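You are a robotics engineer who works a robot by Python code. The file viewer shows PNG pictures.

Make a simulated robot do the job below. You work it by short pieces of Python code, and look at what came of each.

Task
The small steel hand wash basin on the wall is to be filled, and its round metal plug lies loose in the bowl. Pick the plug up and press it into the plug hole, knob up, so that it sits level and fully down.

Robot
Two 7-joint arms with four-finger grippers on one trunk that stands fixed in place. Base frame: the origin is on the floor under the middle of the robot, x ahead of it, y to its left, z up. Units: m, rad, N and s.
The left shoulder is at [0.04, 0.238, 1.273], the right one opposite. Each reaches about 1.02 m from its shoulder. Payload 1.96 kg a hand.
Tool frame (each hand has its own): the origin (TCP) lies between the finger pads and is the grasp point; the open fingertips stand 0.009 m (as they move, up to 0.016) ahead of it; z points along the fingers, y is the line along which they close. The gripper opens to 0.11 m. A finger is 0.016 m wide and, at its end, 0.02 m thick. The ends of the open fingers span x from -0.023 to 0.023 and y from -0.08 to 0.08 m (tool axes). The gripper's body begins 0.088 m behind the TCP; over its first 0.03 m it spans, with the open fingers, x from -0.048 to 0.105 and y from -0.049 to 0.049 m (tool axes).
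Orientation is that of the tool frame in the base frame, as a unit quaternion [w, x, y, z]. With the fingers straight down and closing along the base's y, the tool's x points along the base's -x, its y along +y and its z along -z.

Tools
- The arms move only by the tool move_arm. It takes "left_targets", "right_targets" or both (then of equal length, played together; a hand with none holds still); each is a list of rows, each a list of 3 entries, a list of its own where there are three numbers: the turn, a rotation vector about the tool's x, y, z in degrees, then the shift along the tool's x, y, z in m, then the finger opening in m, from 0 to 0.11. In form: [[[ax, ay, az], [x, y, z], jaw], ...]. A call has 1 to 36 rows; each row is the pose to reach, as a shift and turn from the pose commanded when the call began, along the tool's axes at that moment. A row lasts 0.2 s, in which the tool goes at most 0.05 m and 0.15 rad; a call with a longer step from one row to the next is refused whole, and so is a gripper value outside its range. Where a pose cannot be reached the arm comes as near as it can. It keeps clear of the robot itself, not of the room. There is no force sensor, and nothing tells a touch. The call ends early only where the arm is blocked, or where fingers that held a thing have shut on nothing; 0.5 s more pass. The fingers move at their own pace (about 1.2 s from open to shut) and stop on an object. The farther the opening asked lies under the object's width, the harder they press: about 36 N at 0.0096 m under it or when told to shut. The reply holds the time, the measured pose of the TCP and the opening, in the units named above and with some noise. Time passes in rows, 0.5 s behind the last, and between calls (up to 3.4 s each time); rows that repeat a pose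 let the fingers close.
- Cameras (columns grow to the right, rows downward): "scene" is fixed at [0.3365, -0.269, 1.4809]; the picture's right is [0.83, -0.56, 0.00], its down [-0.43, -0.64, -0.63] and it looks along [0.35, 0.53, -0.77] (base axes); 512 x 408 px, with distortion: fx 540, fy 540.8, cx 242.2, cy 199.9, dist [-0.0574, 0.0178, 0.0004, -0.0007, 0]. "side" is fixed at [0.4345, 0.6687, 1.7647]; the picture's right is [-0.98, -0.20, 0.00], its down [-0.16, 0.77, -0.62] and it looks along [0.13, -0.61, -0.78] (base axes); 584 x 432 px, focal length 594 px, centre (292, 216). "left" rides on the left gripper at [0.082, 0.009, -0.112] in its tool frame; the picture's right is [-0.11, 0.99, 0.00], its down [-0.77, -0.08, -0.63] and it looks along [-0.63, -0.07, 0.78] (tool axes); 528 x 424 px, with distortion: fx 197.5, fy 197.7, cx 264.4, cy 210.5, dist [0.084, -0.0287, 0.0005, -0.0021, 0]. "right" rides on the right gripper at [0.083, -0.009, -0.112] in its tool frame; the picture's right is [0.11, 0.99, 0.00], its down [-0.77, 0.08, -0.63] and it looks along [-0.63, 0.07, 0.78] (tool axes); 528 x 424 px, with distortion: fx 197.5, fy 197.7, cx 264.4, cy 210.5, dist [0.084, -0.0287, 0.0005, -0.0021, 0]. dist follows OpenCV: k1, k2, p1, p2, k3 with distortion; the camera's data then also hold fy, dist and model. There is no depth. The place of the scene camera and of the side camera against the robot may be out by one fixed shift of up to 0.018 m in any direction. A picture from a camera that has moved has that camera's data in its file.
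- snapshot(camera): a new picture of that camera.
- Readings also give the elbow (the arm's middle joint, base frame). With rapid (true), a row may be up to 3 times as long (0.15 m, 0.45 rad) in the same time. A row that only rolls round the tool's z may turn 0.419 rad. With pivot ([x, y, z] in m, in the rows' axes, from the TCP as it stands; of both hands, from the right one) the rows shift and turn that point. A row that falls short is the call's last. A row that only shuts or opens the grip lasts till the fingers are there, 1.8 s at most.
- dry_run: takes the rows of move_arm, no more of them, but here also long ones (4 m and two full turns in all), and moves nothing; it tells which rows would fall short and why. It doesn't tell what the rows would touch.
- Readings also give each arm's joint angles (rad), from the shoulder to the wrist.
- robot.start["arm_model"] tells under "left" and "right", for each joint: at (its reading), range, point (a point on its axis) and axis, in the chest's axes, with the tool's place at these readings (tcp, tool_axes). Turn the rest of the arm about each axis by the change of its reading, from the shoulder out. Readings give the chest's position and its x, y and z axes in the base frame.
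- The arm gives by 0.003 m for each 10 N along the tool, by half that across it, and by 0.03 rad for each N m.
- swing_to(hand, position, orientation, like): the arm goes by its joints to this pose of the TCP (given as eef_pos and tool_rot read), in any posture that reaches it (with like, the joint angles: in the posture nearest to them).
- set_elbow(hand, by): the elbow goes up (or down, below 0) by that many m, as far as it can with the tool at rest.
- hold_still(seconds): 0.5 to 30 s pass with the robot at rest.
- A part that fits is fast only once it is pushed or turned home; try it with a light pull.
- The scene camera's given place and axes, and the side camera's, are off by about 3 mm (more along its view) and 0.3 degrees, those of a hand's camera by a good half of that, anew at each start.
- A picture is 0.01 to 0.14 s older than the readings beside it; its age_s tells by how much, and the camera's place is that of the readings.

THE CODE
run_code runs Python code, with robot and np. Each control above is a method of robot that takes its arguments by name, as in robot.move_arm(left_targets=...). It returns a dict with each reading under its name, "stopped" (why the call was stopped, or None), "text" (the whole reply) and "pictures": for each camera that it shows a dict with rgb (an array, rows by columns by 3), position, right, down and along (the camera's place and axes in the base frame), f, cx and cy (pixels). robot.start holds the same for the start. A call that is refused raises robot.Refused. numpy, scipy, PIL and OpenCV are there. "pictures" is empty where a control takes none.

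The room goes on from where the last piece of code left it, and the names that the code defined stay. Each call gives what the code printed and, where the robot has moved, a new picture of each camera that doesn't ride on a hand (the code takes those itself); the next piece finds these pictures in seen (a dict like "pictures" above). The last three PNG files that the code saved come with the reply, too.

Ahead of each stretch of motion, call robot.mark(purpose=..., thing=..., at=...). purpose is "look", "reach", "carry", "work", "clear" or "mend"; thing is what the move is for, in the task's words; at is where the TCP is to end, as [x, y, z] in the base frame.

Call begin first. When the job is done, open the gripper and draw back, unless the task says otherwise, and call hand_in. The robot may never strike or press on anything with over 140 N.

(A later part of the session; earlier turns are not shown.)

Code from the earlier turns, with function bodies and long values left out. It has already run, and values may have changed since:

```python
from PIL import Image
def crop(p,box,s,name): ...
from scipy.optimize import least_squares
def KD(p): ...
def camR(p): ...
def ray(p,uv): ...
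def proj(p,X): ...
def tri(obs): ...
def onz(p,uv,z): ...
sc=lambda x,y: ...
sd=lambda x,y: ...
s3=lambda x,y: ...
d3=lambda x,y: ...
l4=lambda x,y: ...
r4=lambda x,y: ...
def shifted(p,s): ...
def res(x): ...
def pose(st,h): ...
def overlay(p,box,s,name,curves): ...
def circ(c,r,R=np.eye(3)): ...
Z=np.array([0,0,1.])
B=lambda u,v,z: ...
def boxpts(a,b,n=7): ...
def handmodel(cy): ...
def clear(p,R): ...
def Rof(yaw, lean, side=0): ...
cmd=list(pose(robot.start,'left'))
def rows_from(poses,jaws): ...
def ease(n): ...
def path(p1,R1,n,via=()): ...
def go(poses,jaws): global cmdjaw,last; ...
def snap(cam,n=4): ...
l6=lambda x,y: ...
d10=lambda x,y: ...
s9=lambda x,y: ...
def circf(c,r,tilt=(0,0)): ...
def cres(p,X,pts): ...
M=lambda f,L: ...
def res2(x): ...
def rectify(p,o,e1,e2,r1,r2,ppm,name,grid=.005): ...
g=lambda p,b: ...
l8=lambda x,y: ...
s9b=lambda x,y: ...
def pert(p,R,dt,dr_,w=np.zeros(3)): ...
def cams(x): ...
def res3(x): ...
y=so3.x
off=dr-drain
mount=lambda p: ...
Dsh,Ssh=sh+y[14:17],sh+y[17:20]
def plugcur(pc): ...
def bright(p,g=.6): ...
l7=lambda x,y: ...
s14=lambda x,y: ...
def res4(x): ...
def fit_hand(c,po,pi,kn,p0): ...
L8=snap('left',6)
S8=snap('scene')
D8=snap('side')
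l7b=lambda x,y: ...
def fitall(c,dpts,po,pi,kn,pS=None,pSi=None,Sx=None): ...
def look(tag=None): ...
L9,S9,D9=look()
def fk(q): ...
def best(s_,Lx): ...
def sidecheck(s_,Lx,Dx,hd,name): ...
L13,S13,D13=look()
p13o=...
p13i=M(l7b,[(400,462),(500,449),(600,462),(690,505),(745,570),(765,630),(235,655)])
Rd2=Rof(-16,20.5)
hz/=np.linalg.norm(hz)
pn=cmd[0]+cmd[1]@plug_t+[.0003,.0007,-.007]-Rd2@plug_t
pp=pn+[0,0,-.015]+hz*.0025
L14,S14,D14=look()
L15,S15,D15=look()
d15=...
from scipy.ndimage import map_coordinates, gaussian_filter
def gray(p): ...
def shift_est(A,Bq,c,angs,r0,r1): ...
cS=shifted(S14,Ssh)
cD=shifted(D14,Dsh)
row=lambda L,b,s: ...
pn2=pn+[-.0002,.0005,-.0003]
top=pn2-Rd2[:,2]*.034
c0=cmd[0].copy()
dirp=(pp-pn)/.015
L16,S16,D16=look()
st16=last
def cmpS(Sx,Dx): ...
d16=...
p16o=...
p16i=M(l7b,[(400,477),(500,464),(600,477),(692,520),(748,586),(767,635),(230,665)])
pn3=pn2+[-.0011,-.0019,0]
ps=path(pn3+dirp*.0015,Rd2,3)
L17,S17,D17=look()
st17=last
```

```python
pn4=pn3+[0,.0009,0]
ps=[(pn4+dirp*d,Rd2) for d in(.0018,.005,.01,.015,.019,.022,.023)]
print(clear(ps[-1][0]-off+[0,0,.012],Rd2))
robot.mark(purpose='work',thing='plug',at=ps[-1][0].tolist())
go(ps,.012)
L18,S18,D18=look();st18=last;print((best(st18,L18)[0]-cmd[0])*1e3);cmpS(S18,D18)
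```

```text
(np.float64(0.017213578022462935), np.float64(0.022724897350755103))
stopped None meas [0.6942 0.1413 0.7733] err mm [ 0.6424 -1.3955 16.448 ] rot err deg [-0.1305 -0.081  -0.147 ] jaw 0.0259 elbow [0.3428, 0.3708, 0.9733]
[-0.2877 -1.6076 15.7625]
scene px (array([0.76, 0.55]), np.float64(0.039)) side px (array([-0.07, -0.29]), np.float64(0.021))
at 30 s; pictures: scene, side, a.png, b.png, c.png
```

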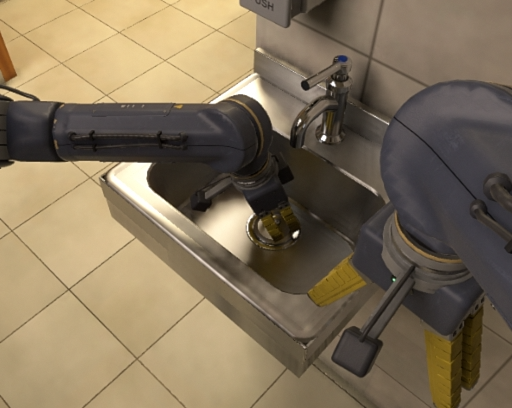

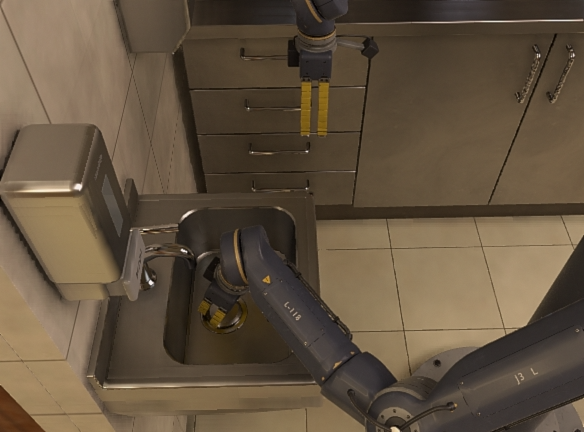

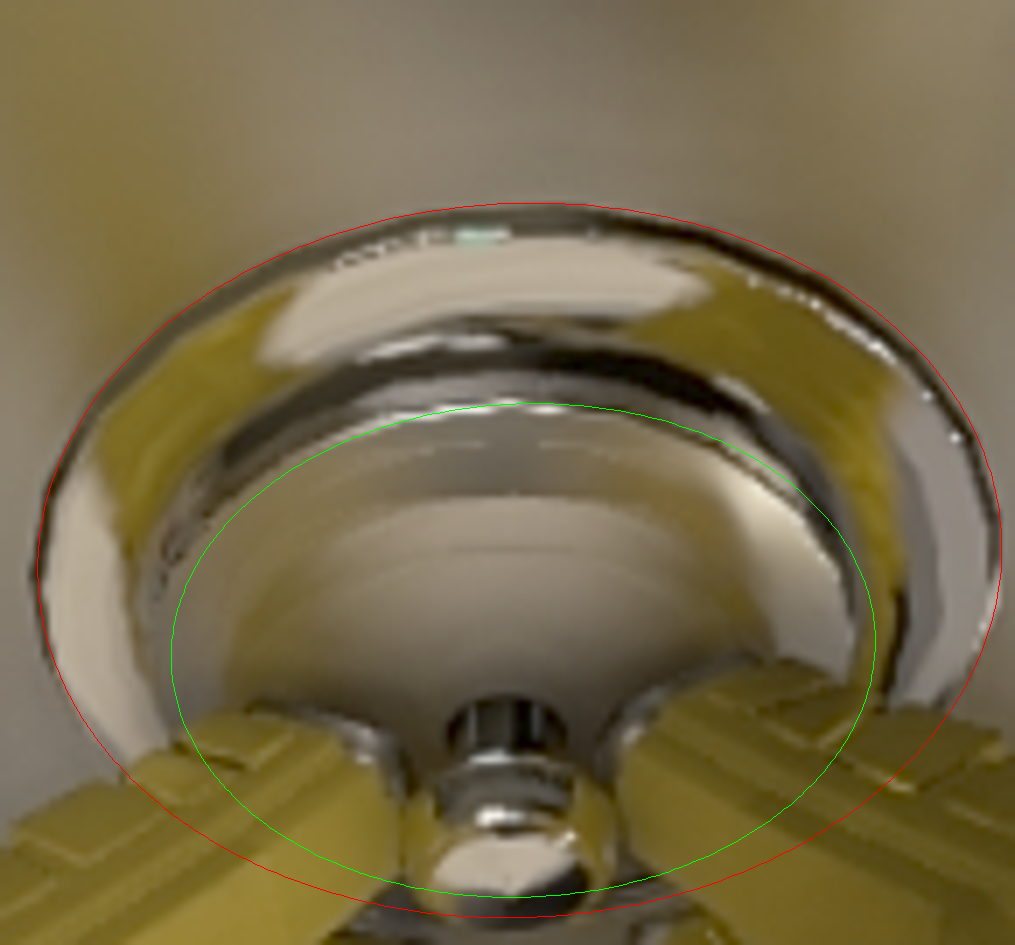

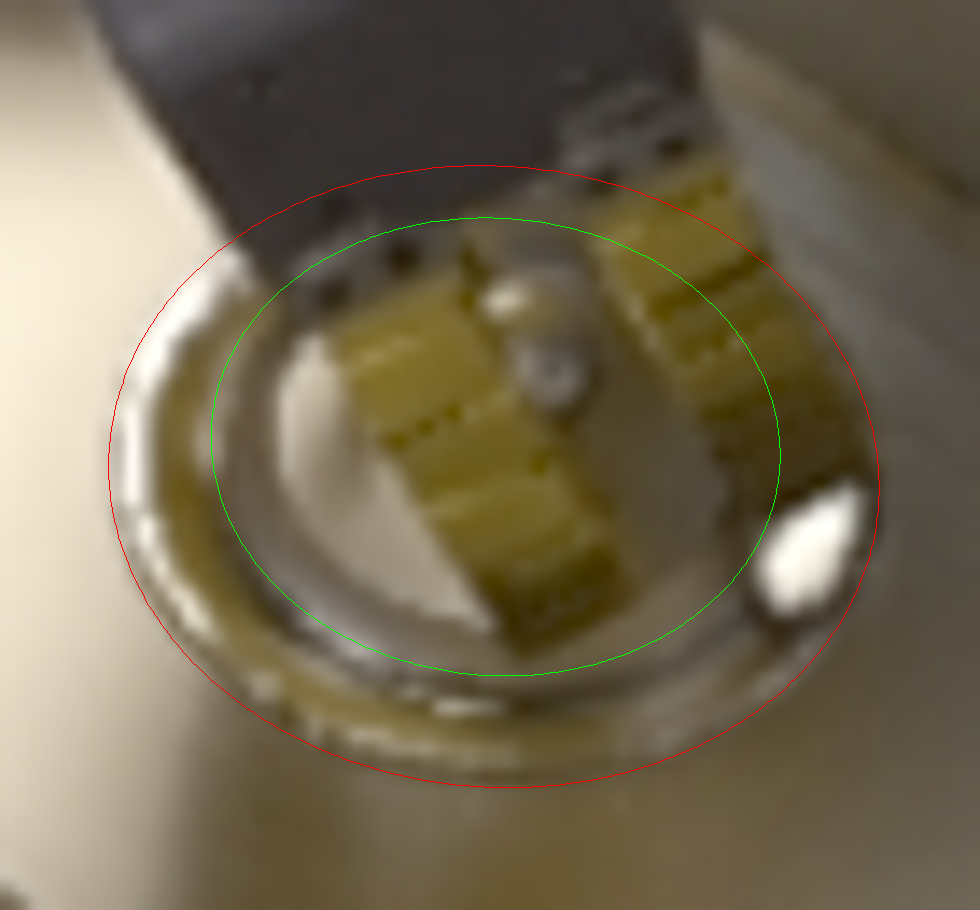

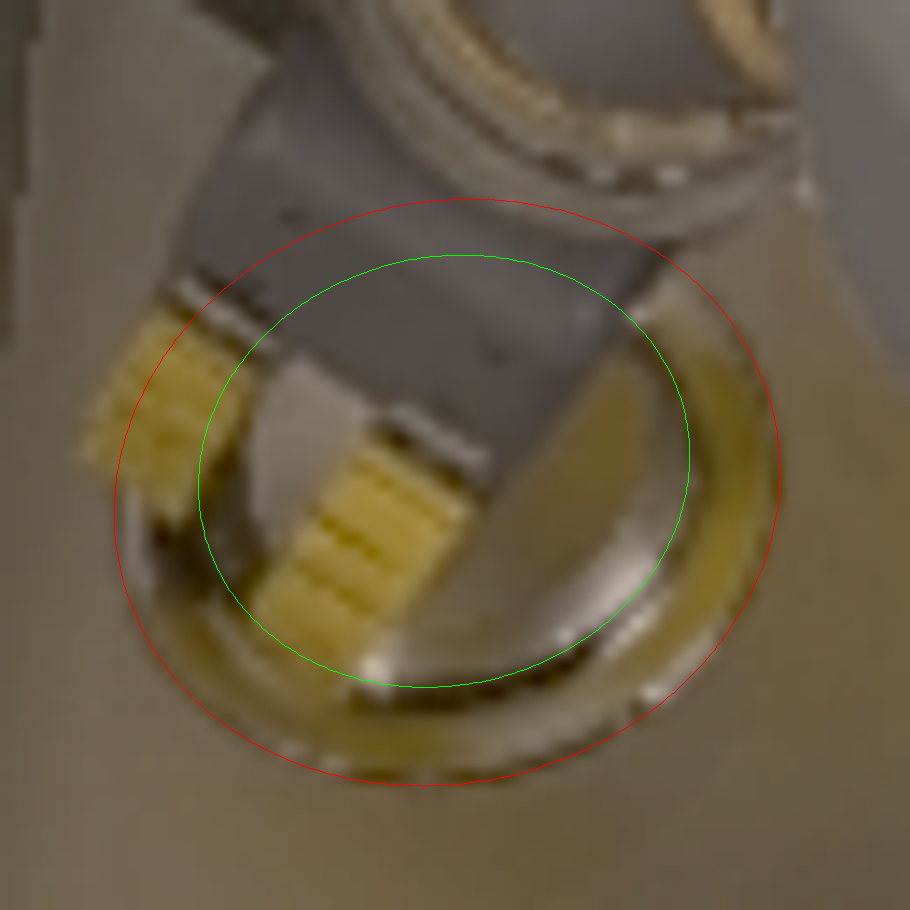

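```python
pn5=pn3+[0,.0003,0]
pu=np.array([pn5[0],pn5[1],.7812])
ps=[(pn4+dirp*d,Rd2) for d in(.020,.015,.009)]+[(pn5+dirp*d,Rd2) for d in(.004,.0005)]+[(pu,Rd2)]
robot.mark(purpose='work',thing='plug',at=pu.tolist())
go(ps,.012)
L19,S19,D19=look();st19=last;print((best(st19,L19)[0]-cmd[0])*1e3);cmpS(S19,D19)
def reg(A,Bq,uv):
    a=gaussian_filter(gray(A),.7);b=gaussian_filter(gray(Bq),.7);va=map_coordinates(a,[uv[:,1],uv[:,0]],order=3);c=uv.mean(0)
    def f(x):
        q=c+(uv-c)*(1+x[4])+x[:2];return (1+x[2])*map_coordinates(b,[q[:,1],q[:,0]],order=3)+x[3]-va
    s=min([least_squares(f,np.r_[dx,dy,0,0,0]+1e-3,loss='soft_l1',f_scale=.02) for dx in(-3,0,3) for dy in(-6,-3,0,3,6)],key=lambda s:s.cost);return np.r_[s.x[:2],s.x[4]*100].round(2)
band=lambda pts,r:np.vstack([np.vstack([np.linspace(a,b,8) for a,b in zip(pts[:-1],pts[1:])])+[i,j] for i in range(-r,r+1) for j in range(-r,r+1)])
uvP=np.vstack([band(p13o[2:11],1),band(p13i[:5],2),band(M(l7b,[(445,690),(460,658),(505,645),(548,658),(562,690)]),2)]);uvD=band(d15[:13],2)
def state(Lx,n=''):print(n,'plug',reg(L15,Lx,uvP),'drain',reg(L15,Lx,uvD))
for n,Lx in(('13',L13),('14',L14),('16',L16),('17',L17),('18',L18),('19',L19)):state(Lx,n)
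```

```text
stopped None meas [0.6887 0.1436 0.7803] err mm [-1.1727  0.4479 -0.9   ] rot err deg [-0.1507 -0.0782 -0.0354] jaw 0.0171 elbow [0.3403, 0.3789, 0.9779]
[-1.4762  0.9779  0.281 ]
scene px (array([ 0.66, -0.41]), np.float64(0.039)) side px (array([-0.49,  0.1 ]), np.float64(0.027))
13 plug [ 0.14 -0.22  0.13] drain [ 0.67 -4.25 -2.38]
14 plug [0.33 3.71 3.37] drain [1.21 7.66 4.61]
16 plug [0.36 2.2  1.73] drain [-2.63  5.45  2.87]
17 plug [0.25 0.97 0.  ] drain [2.65 4.2  1.25]
18 plug [0.39 6.52 5.13] drain [3.18 8.74 7.34]
19 plug [ 1.03  3.48 -1.98] drain [ 2.15  5.98 -0.25]
at 32 s; pictures: scene, side, a.png, b.png, c.png
```

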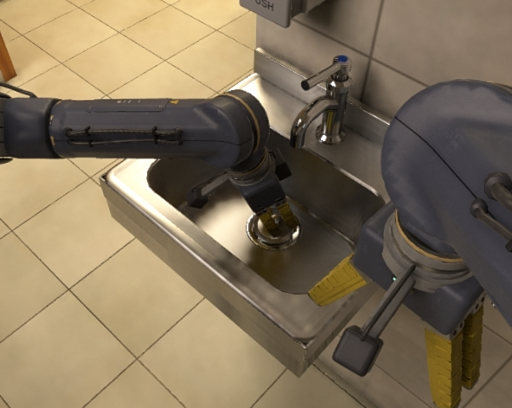

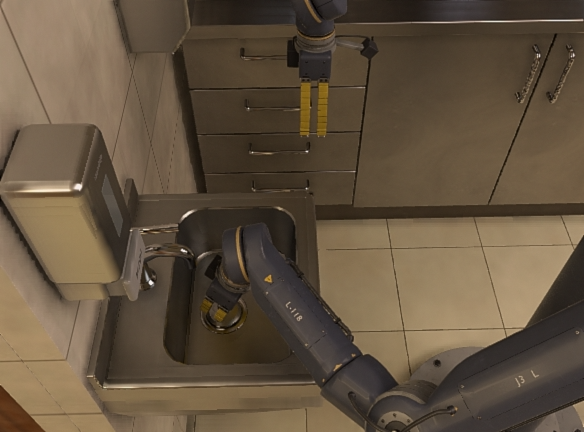

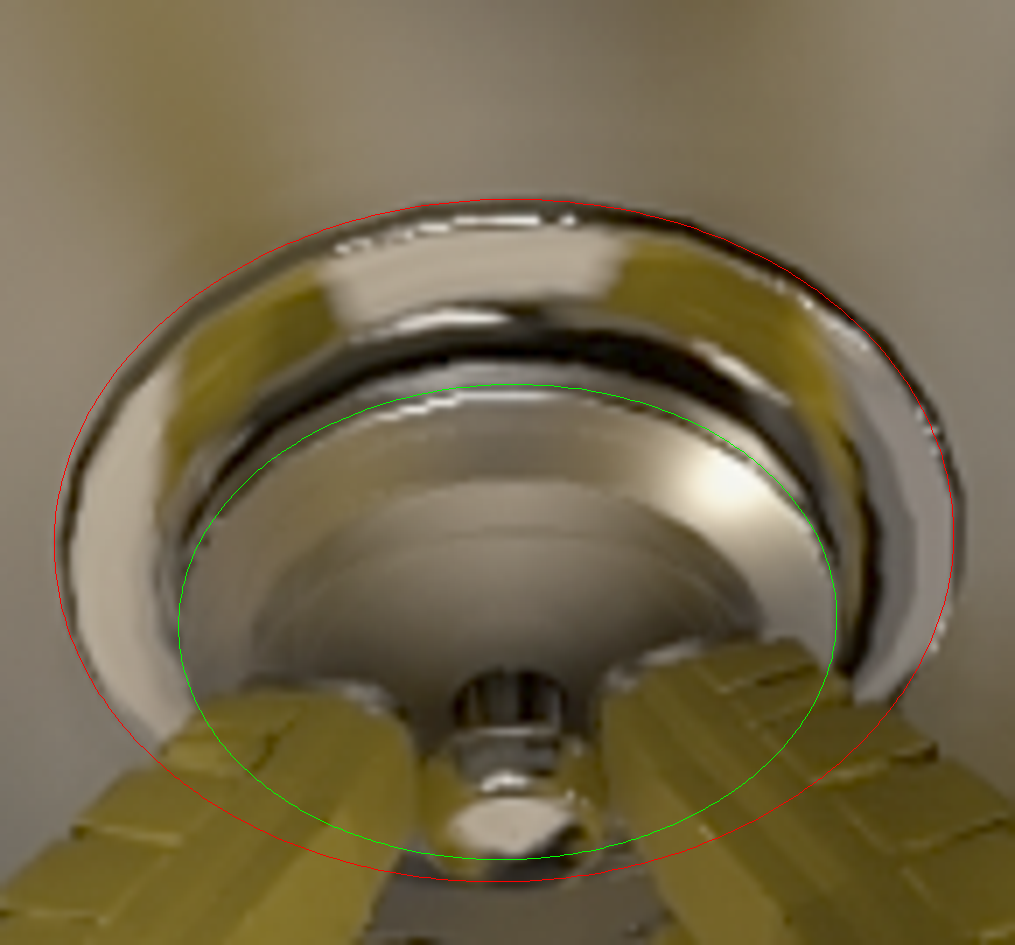

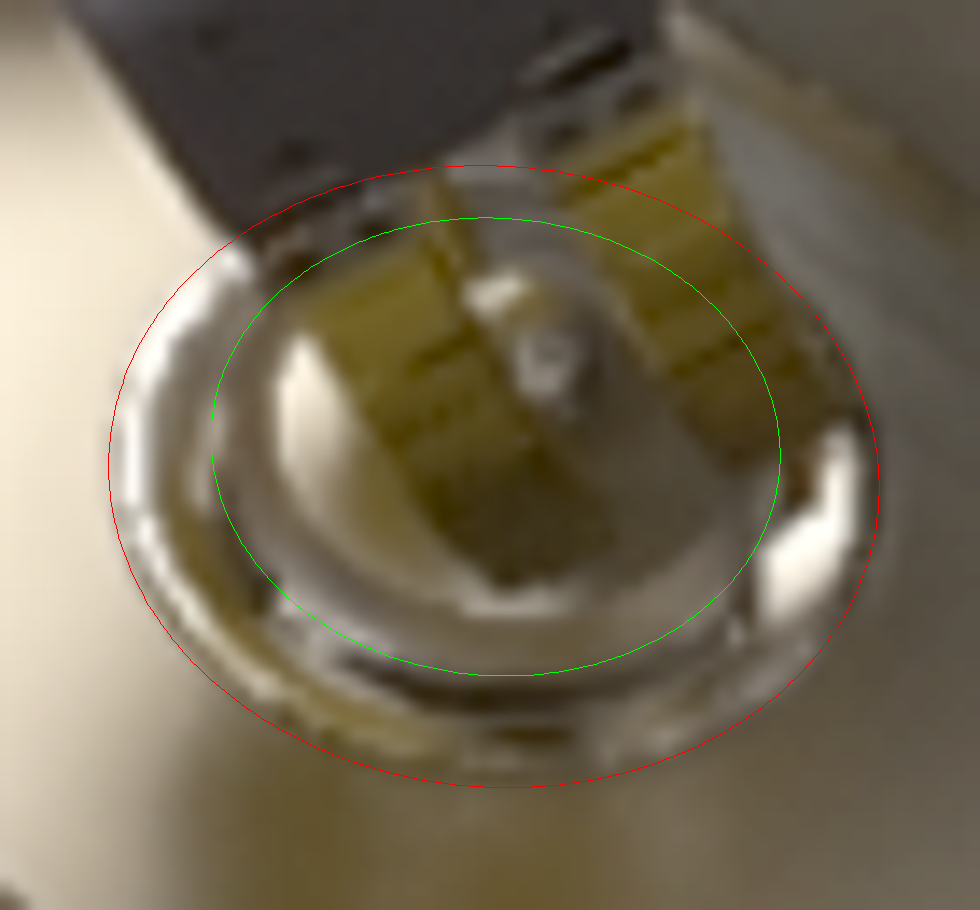

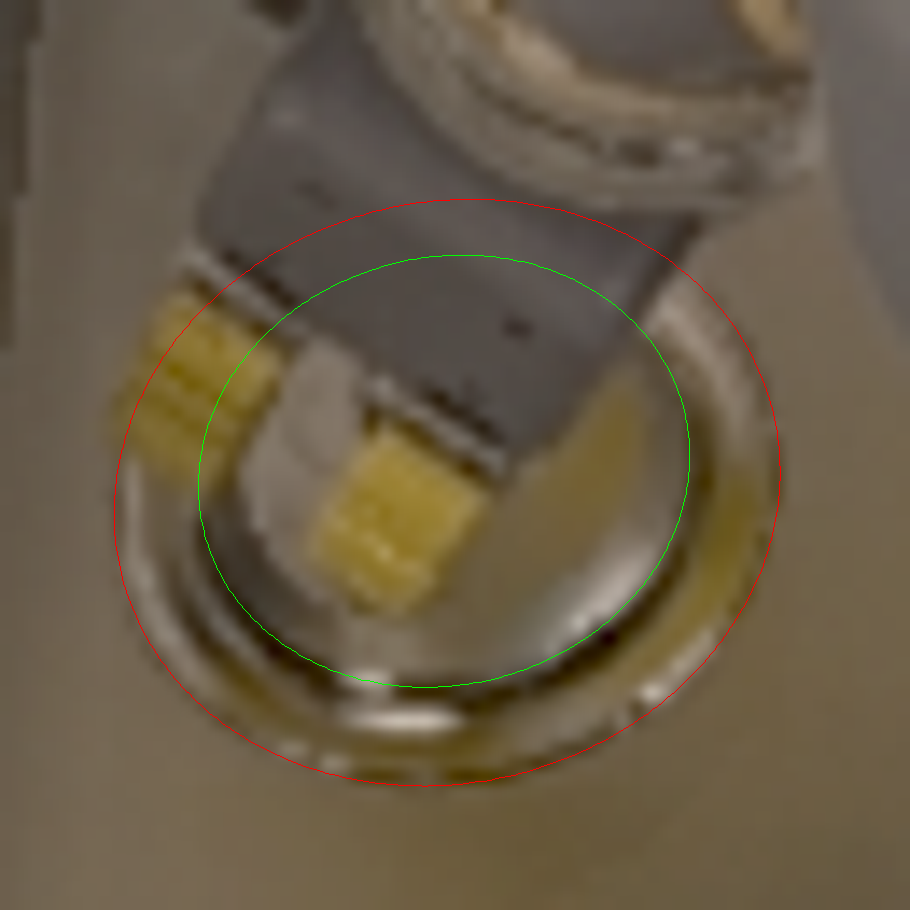

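```python
robot.mark(purpose='clear',thing='plug',at=cmd[0].tolist())
go([tuple(cmd)],.034)
L20,S20,D20=look();st20=last;print((best(st20,L20)[0]-cmd[0])*1e3);cmpS(S20,D20)
state(L19,'19');state(L20,'20')
```

```text
stopped None meas [0.6881 0.1423 0.7812] err mm [-1.7727 -0.8521  0.    ] rot err deg [-0.1507 -0.0782 -0.0354] jaw 0.0353 elbow [0.3403, 0.3789, 0.9779]
[-1.7139  0.26    0.8231]
scene px (array([ 0.76, -0.23]), np.float64(0.025)) side px (array([-0.79,  0.72]), np.float64(0.023))
19 plug [ 1.03  3.48 -1.98] drain [ 2.15  5.98 -0.25]
20 plug [ 2.33  2.9  -2.36] drain [ 3.5   5.76 -0.17]
at 32 s; pictures: scene, side, a.png, b.png, c.png
```

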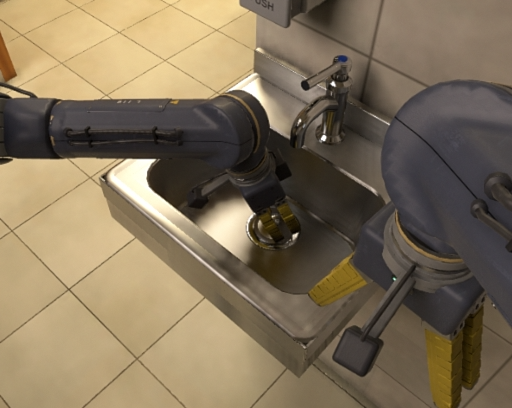

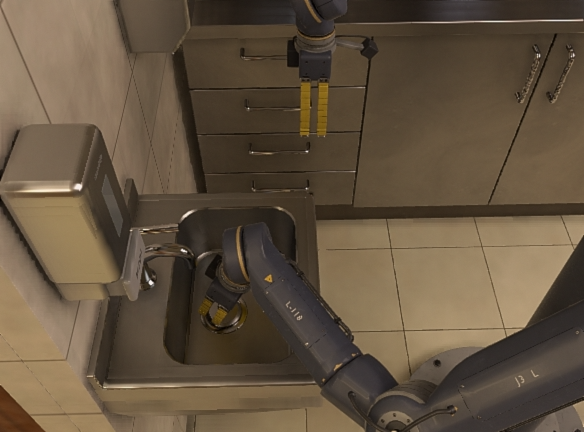

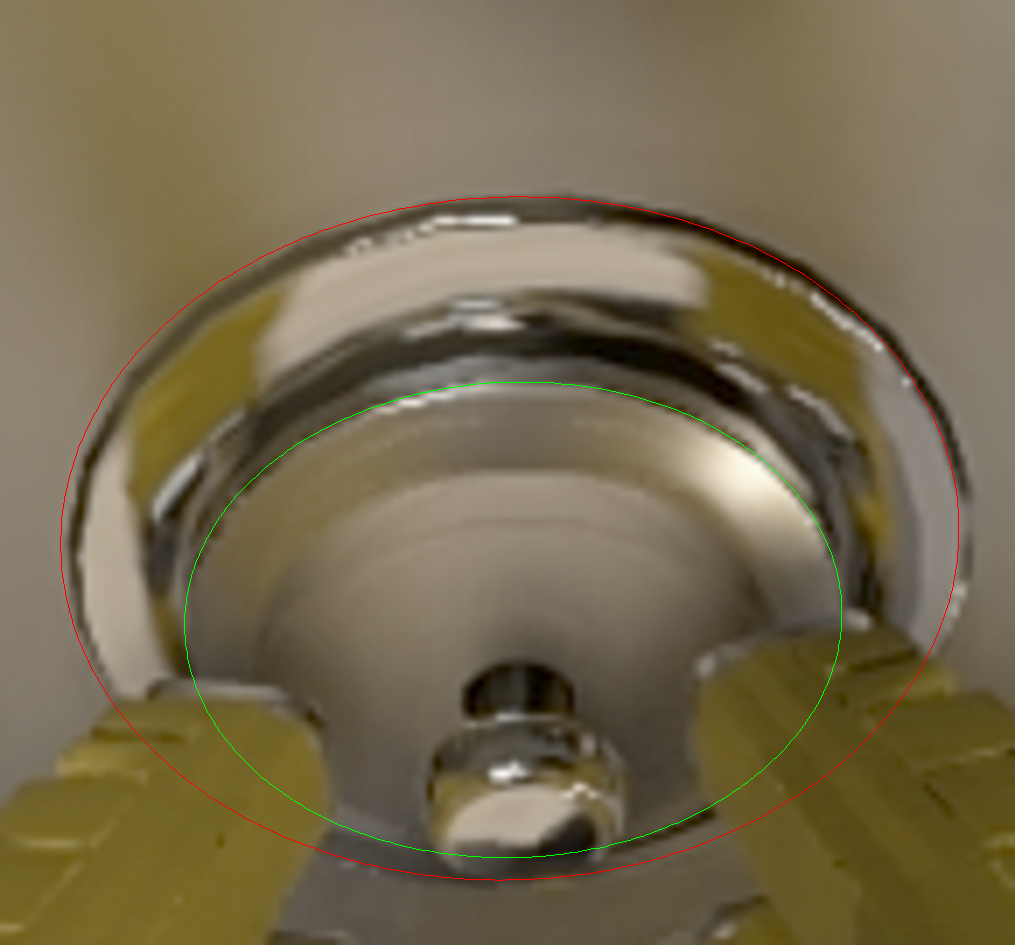

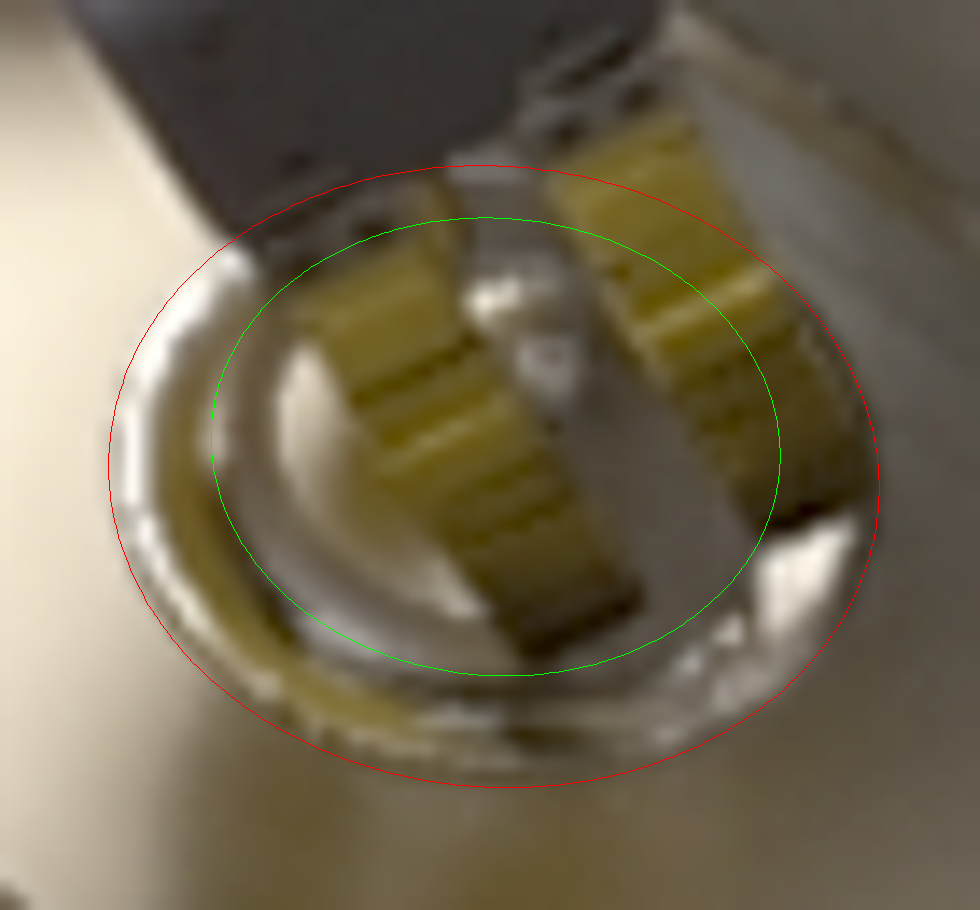

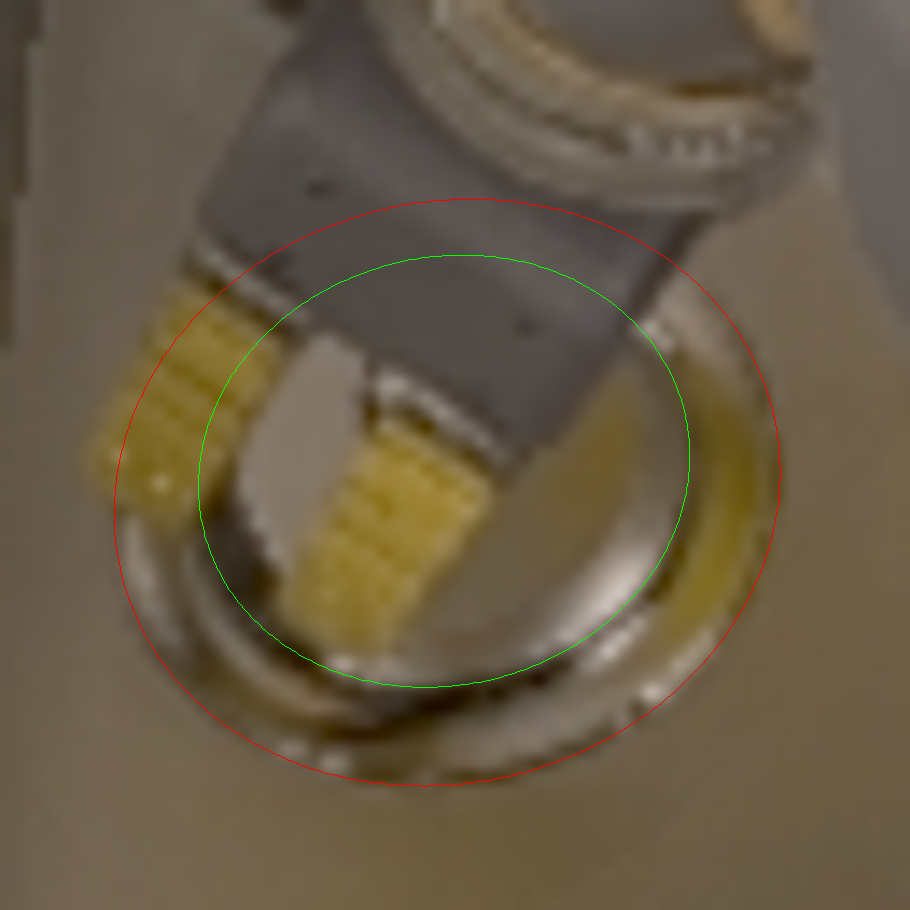

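```python
L21=snap('left',16);S21=snap('scene',12);D21=snap('side',12)
def edges(cam,Lx,c,r,angs,sign,wd=.002):
    g=gaussian_filter(gray(Lx),.4);out=[]
    for a in np.radians(angs):
        rr=np.linspace(r-wd,r+wd,41);uv=proj(cam,c+np.c_[rr*np.cos(a),rr*np.sin(a),0*rr])
        v=map_coordinates(g,[uv[:,1],uv[:,0]],order=3);d=np.gradient(v);d=d*sign if sign else abs(d);i=d.argmax()
        if 2<i<38: out.append(uv[i])
    return np.array(out)
def drainfit(Lx,R):
    cam=pert(Lx,R,y[20:23],y[23:26]);t=np.zeros(3)
    for wd in(.0025,.0012):
        e=edges(shifted(cam,t),Lx,y[:3],y[3],np.arange(60,270,3),1,wd)
        t=least_squares(lambda x:np.r_[cres(shifted(cam,x),circf(y[:3],y[3]),e),x/.003*.3],t,x_scale=.001,loss='soft_l1',f_scale=.3).x
    return shifted(cam,t),t
ims=[]
for n,Lx,R in(('8',L8,Rof(-16,20)),('14',L14,Rd2),('15',L15,Rd2),('18',L18,Rd2),('19',L19,Rd2),('21',L21,Rd2)):
    cam,t=drainfit(Lx,R);print(n,t*1e3,cam['position'])
    e2=(y[:3]-cam['position'])*[1,1,0];e2/=np.linalg.norm(e2);e1=np.cross(Z,e2)
    rectify(cam,y[:3],e1,e2,(-.05,.05),(-.05,.05),4800,'t.png');ims.append(np.asarray(Image.open('t.png')))
Image.fromarray(np.vstack([np.hstack(ims[:3]),np.hstack(ims[3:])])).save('a.png')
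rectify(cam,y[:3],e1,e2,(-.05,.05),(-.05,.05),11000,'t.png')
```

```text
8 [ 0.8785  0.108  -1.5073] [0.5868 0.1797 0.8612]
14 [-0.2927 -0.6244  0.5221] [0.5844 0.1809 0.851 ]
15 [ 0.5851  0.0769 -0.8935] [0.5835 0.1816 0.8588]
18 [ 0.265   0.2944 -0.834 ] [0.5853 0.18   0.8478]
19 [ 0.3587 -1.051  -1.4653] [0.581  0.1815 0.8566]
21 [ 0.1756 -1.2225 -1.257 ] [0.5806 0.1808 0.8571]
at 32 s; pictures: a.png, t.png
```

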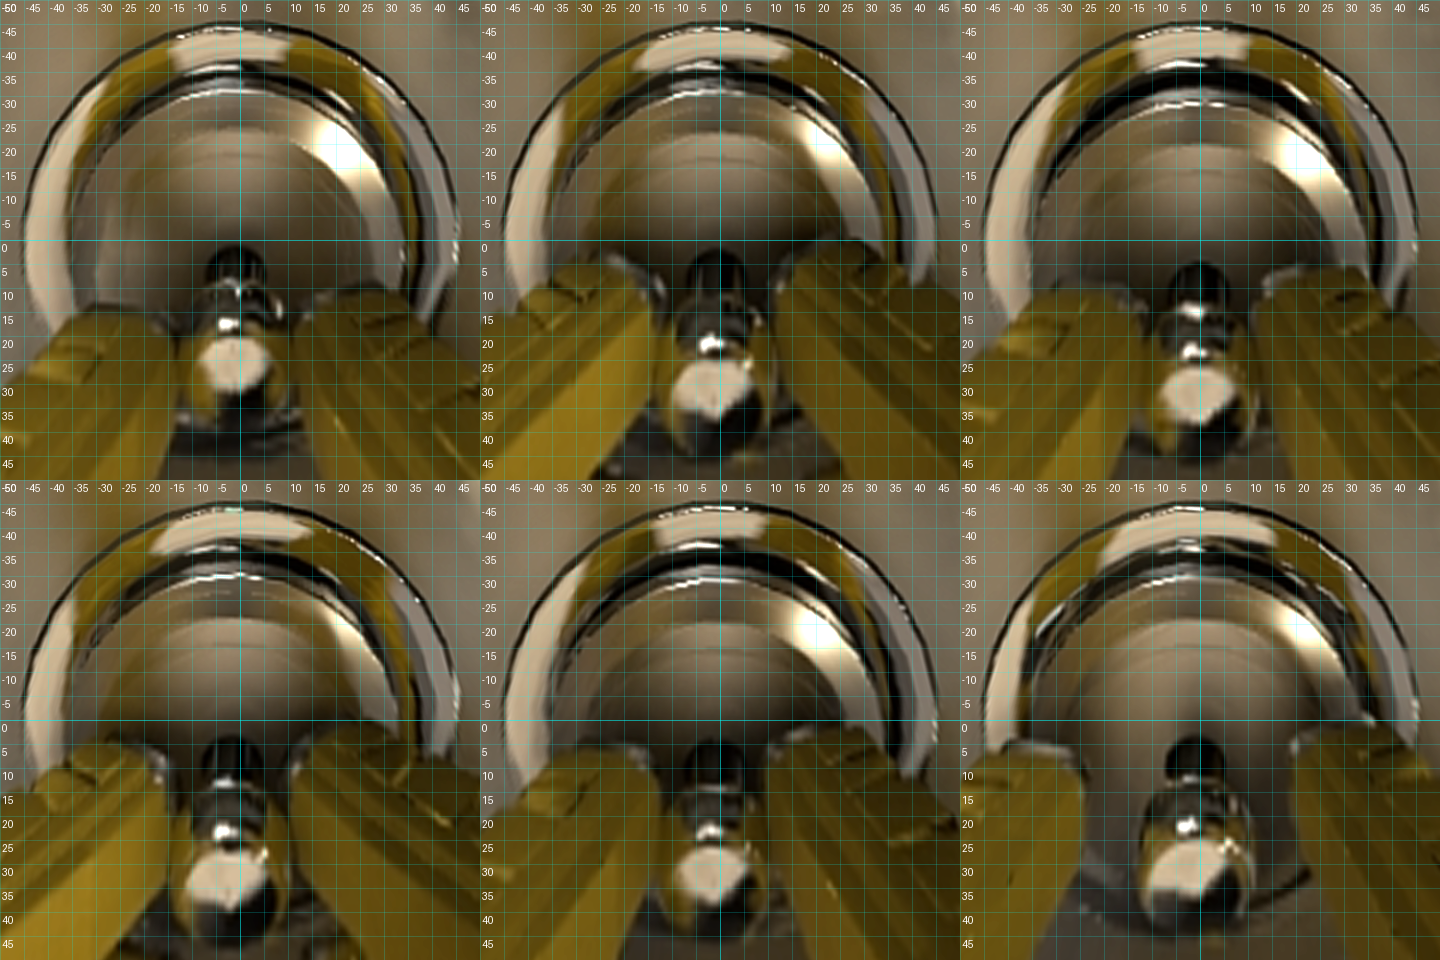

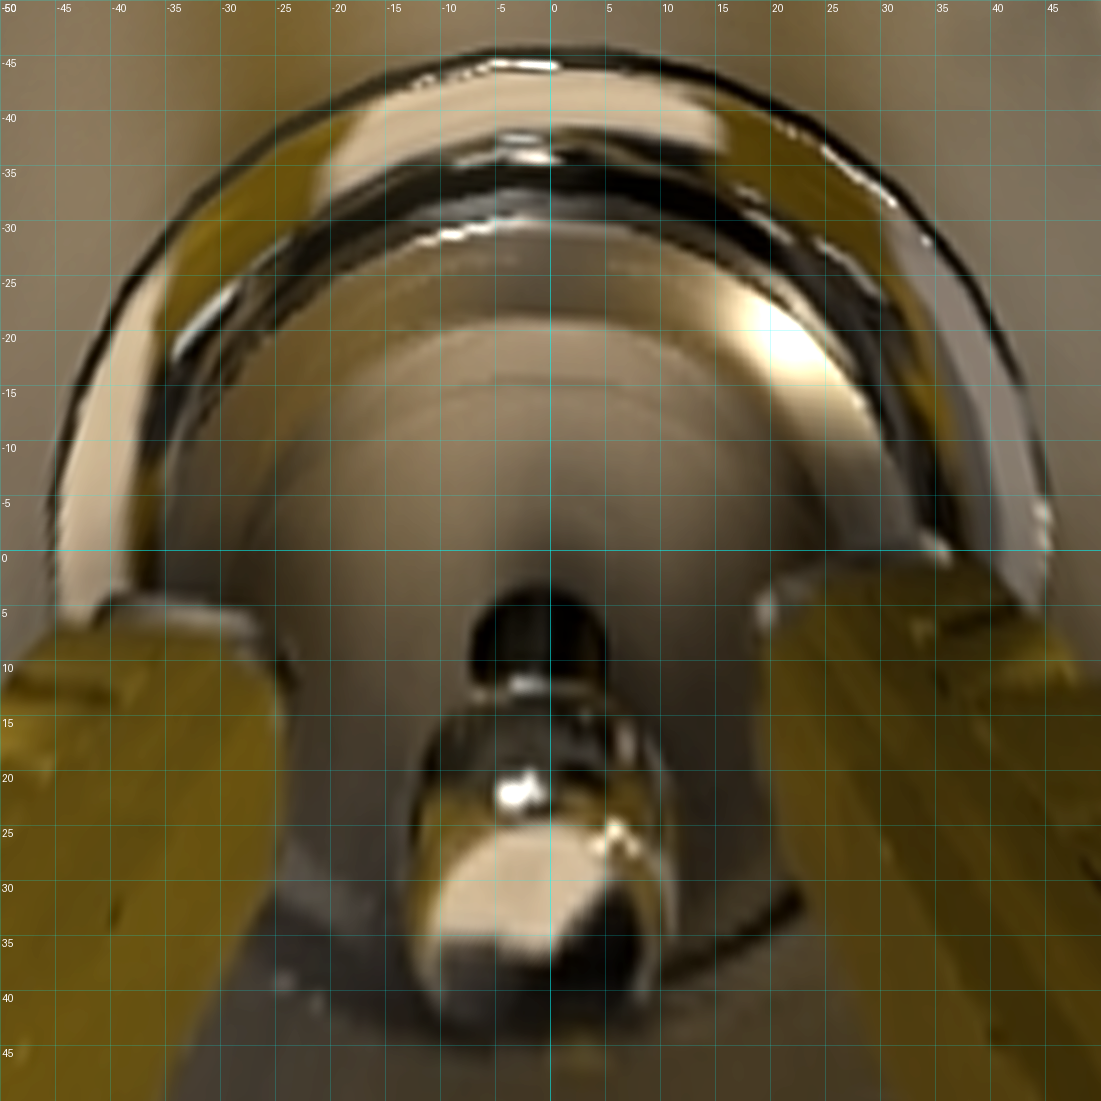

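```python
print(st19['left_joint angles'],st20['left_joint angles'])
pt=cmd[0]+hz*.003+[0,0,-.0008]
robot.mark(purpose='reach',thing='plug',at=pt.tolist())
go(path(pt,Rd2,2),.027)
L22,S22,D22=look();st22=last
state(L21,'21');state(L22,'22');cmpS(S22,D22)
```

```text
[0.742, 0.375, -0.883, 1.429, 1.11, -1.637, 0.948] [0.742, 0.375, -0.883, 1.431, 1.11, -1.637, 0.949]
stopped None meas [0.6928 0.1408 0.7825] err mm [ 0.0435 -1.5252  2.1   ] rot err deg [-0.1507 -0.0782 -0.0354] jaw 0.0286 elbow [0.3416, 0.3736, 0.9804]
21 plug [ 2.33  2.9  -2.35] drain [ 3.5   5.76 -0.17]
22 plug [ 1.76 -2.44  1.34] drain [ 2.86 -1.78  2.01]
scene px (array([ 0.77, -0.13]), np.float64(0.036)) side px (array([-0.69,  0.66]), np.float64(0.035))
at 33 s; pictures: scene, side, a.png, b.png, c.png
```

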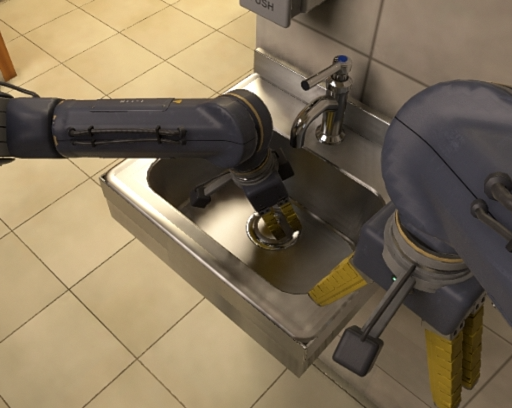

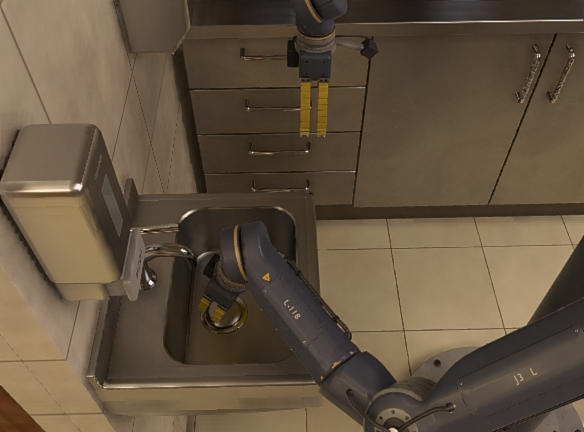

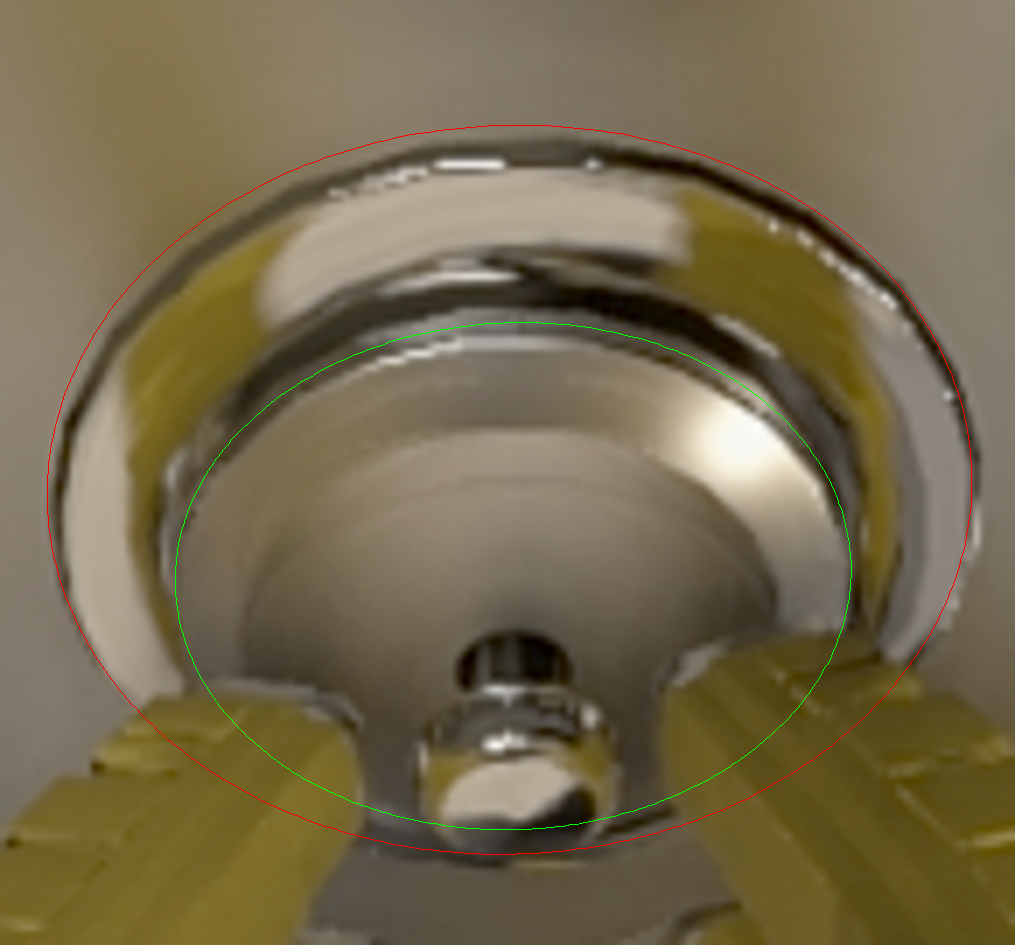

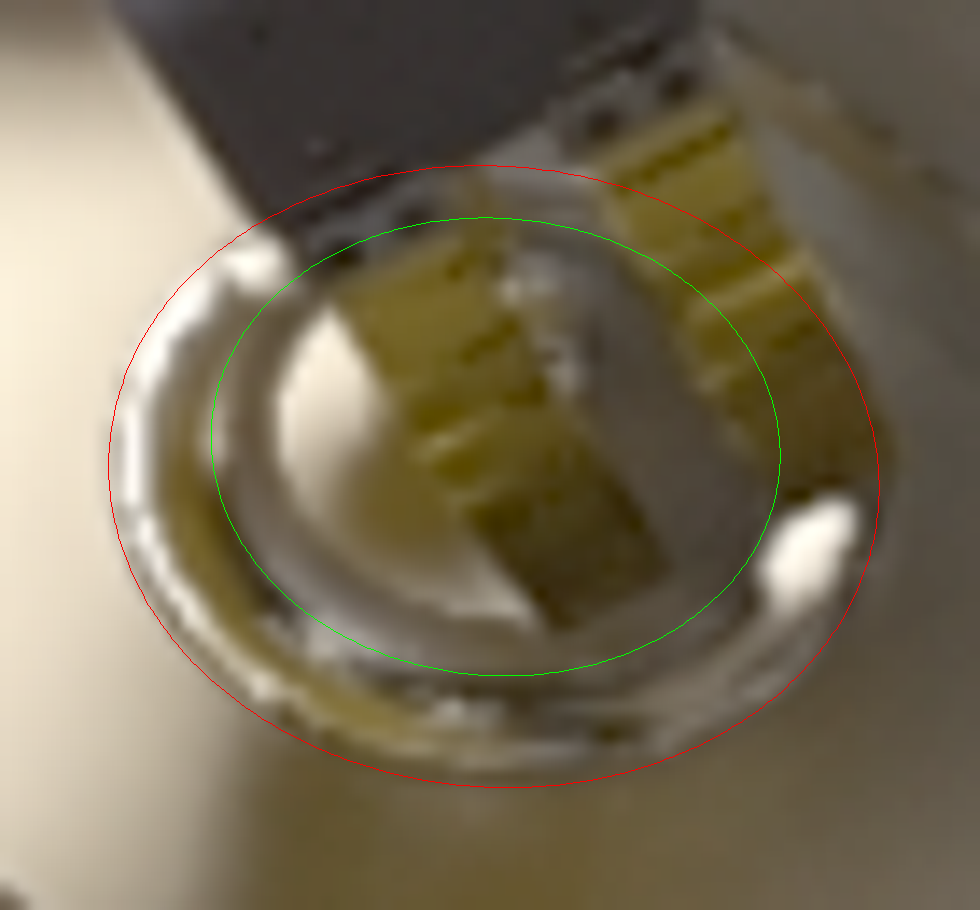

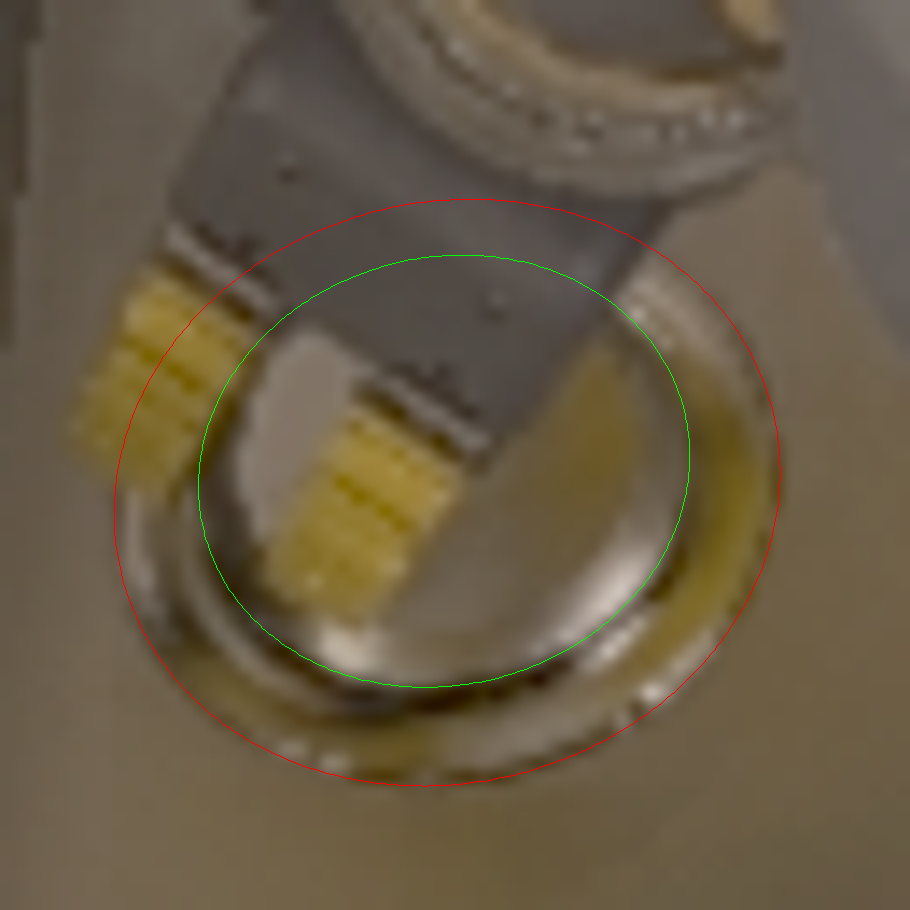

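```python
robot.mark(purpose='work',thing='plug',at=cmd[0].tolist())
go([tuple(cmd)],.014)
L23,S23,D23=look();st23=last
state(L22,'22');state(L23,'23');cmpS(S23,D23);print(st22['left_joint angles'],st23['left_joint angles'])
```

```text
stopped None meas [0.6927 0.141  0.783 ] err mm [-0.0565 -1.3252  2.6   ] rot err deg [-0.1522  0.0565  0.0891] jaw 0.0201 elbow [0.3416, 0.3736, 0.9804]
22 plug [ 1.76 -2.44  1.34] drain [ 2.86 -1.78  2.01]
23 plug [ 0.23 -2.84  1.16] drain [ 2.44 -2.11  1.47]
scene px (array([0.83, 0.07]), np.float64(0.037)) side px (array([-0.35,  0.14]), np.float64(0.033))
[0.749, 0.368, -0.883, 1.415, 1.108, -1.632, 0.941] [0.749, 0.368, -0.883, 1.415, 1.11, -1.634, 0.941]
at 34 s; pictures: scene, side, a.png, b.png, c.png
```

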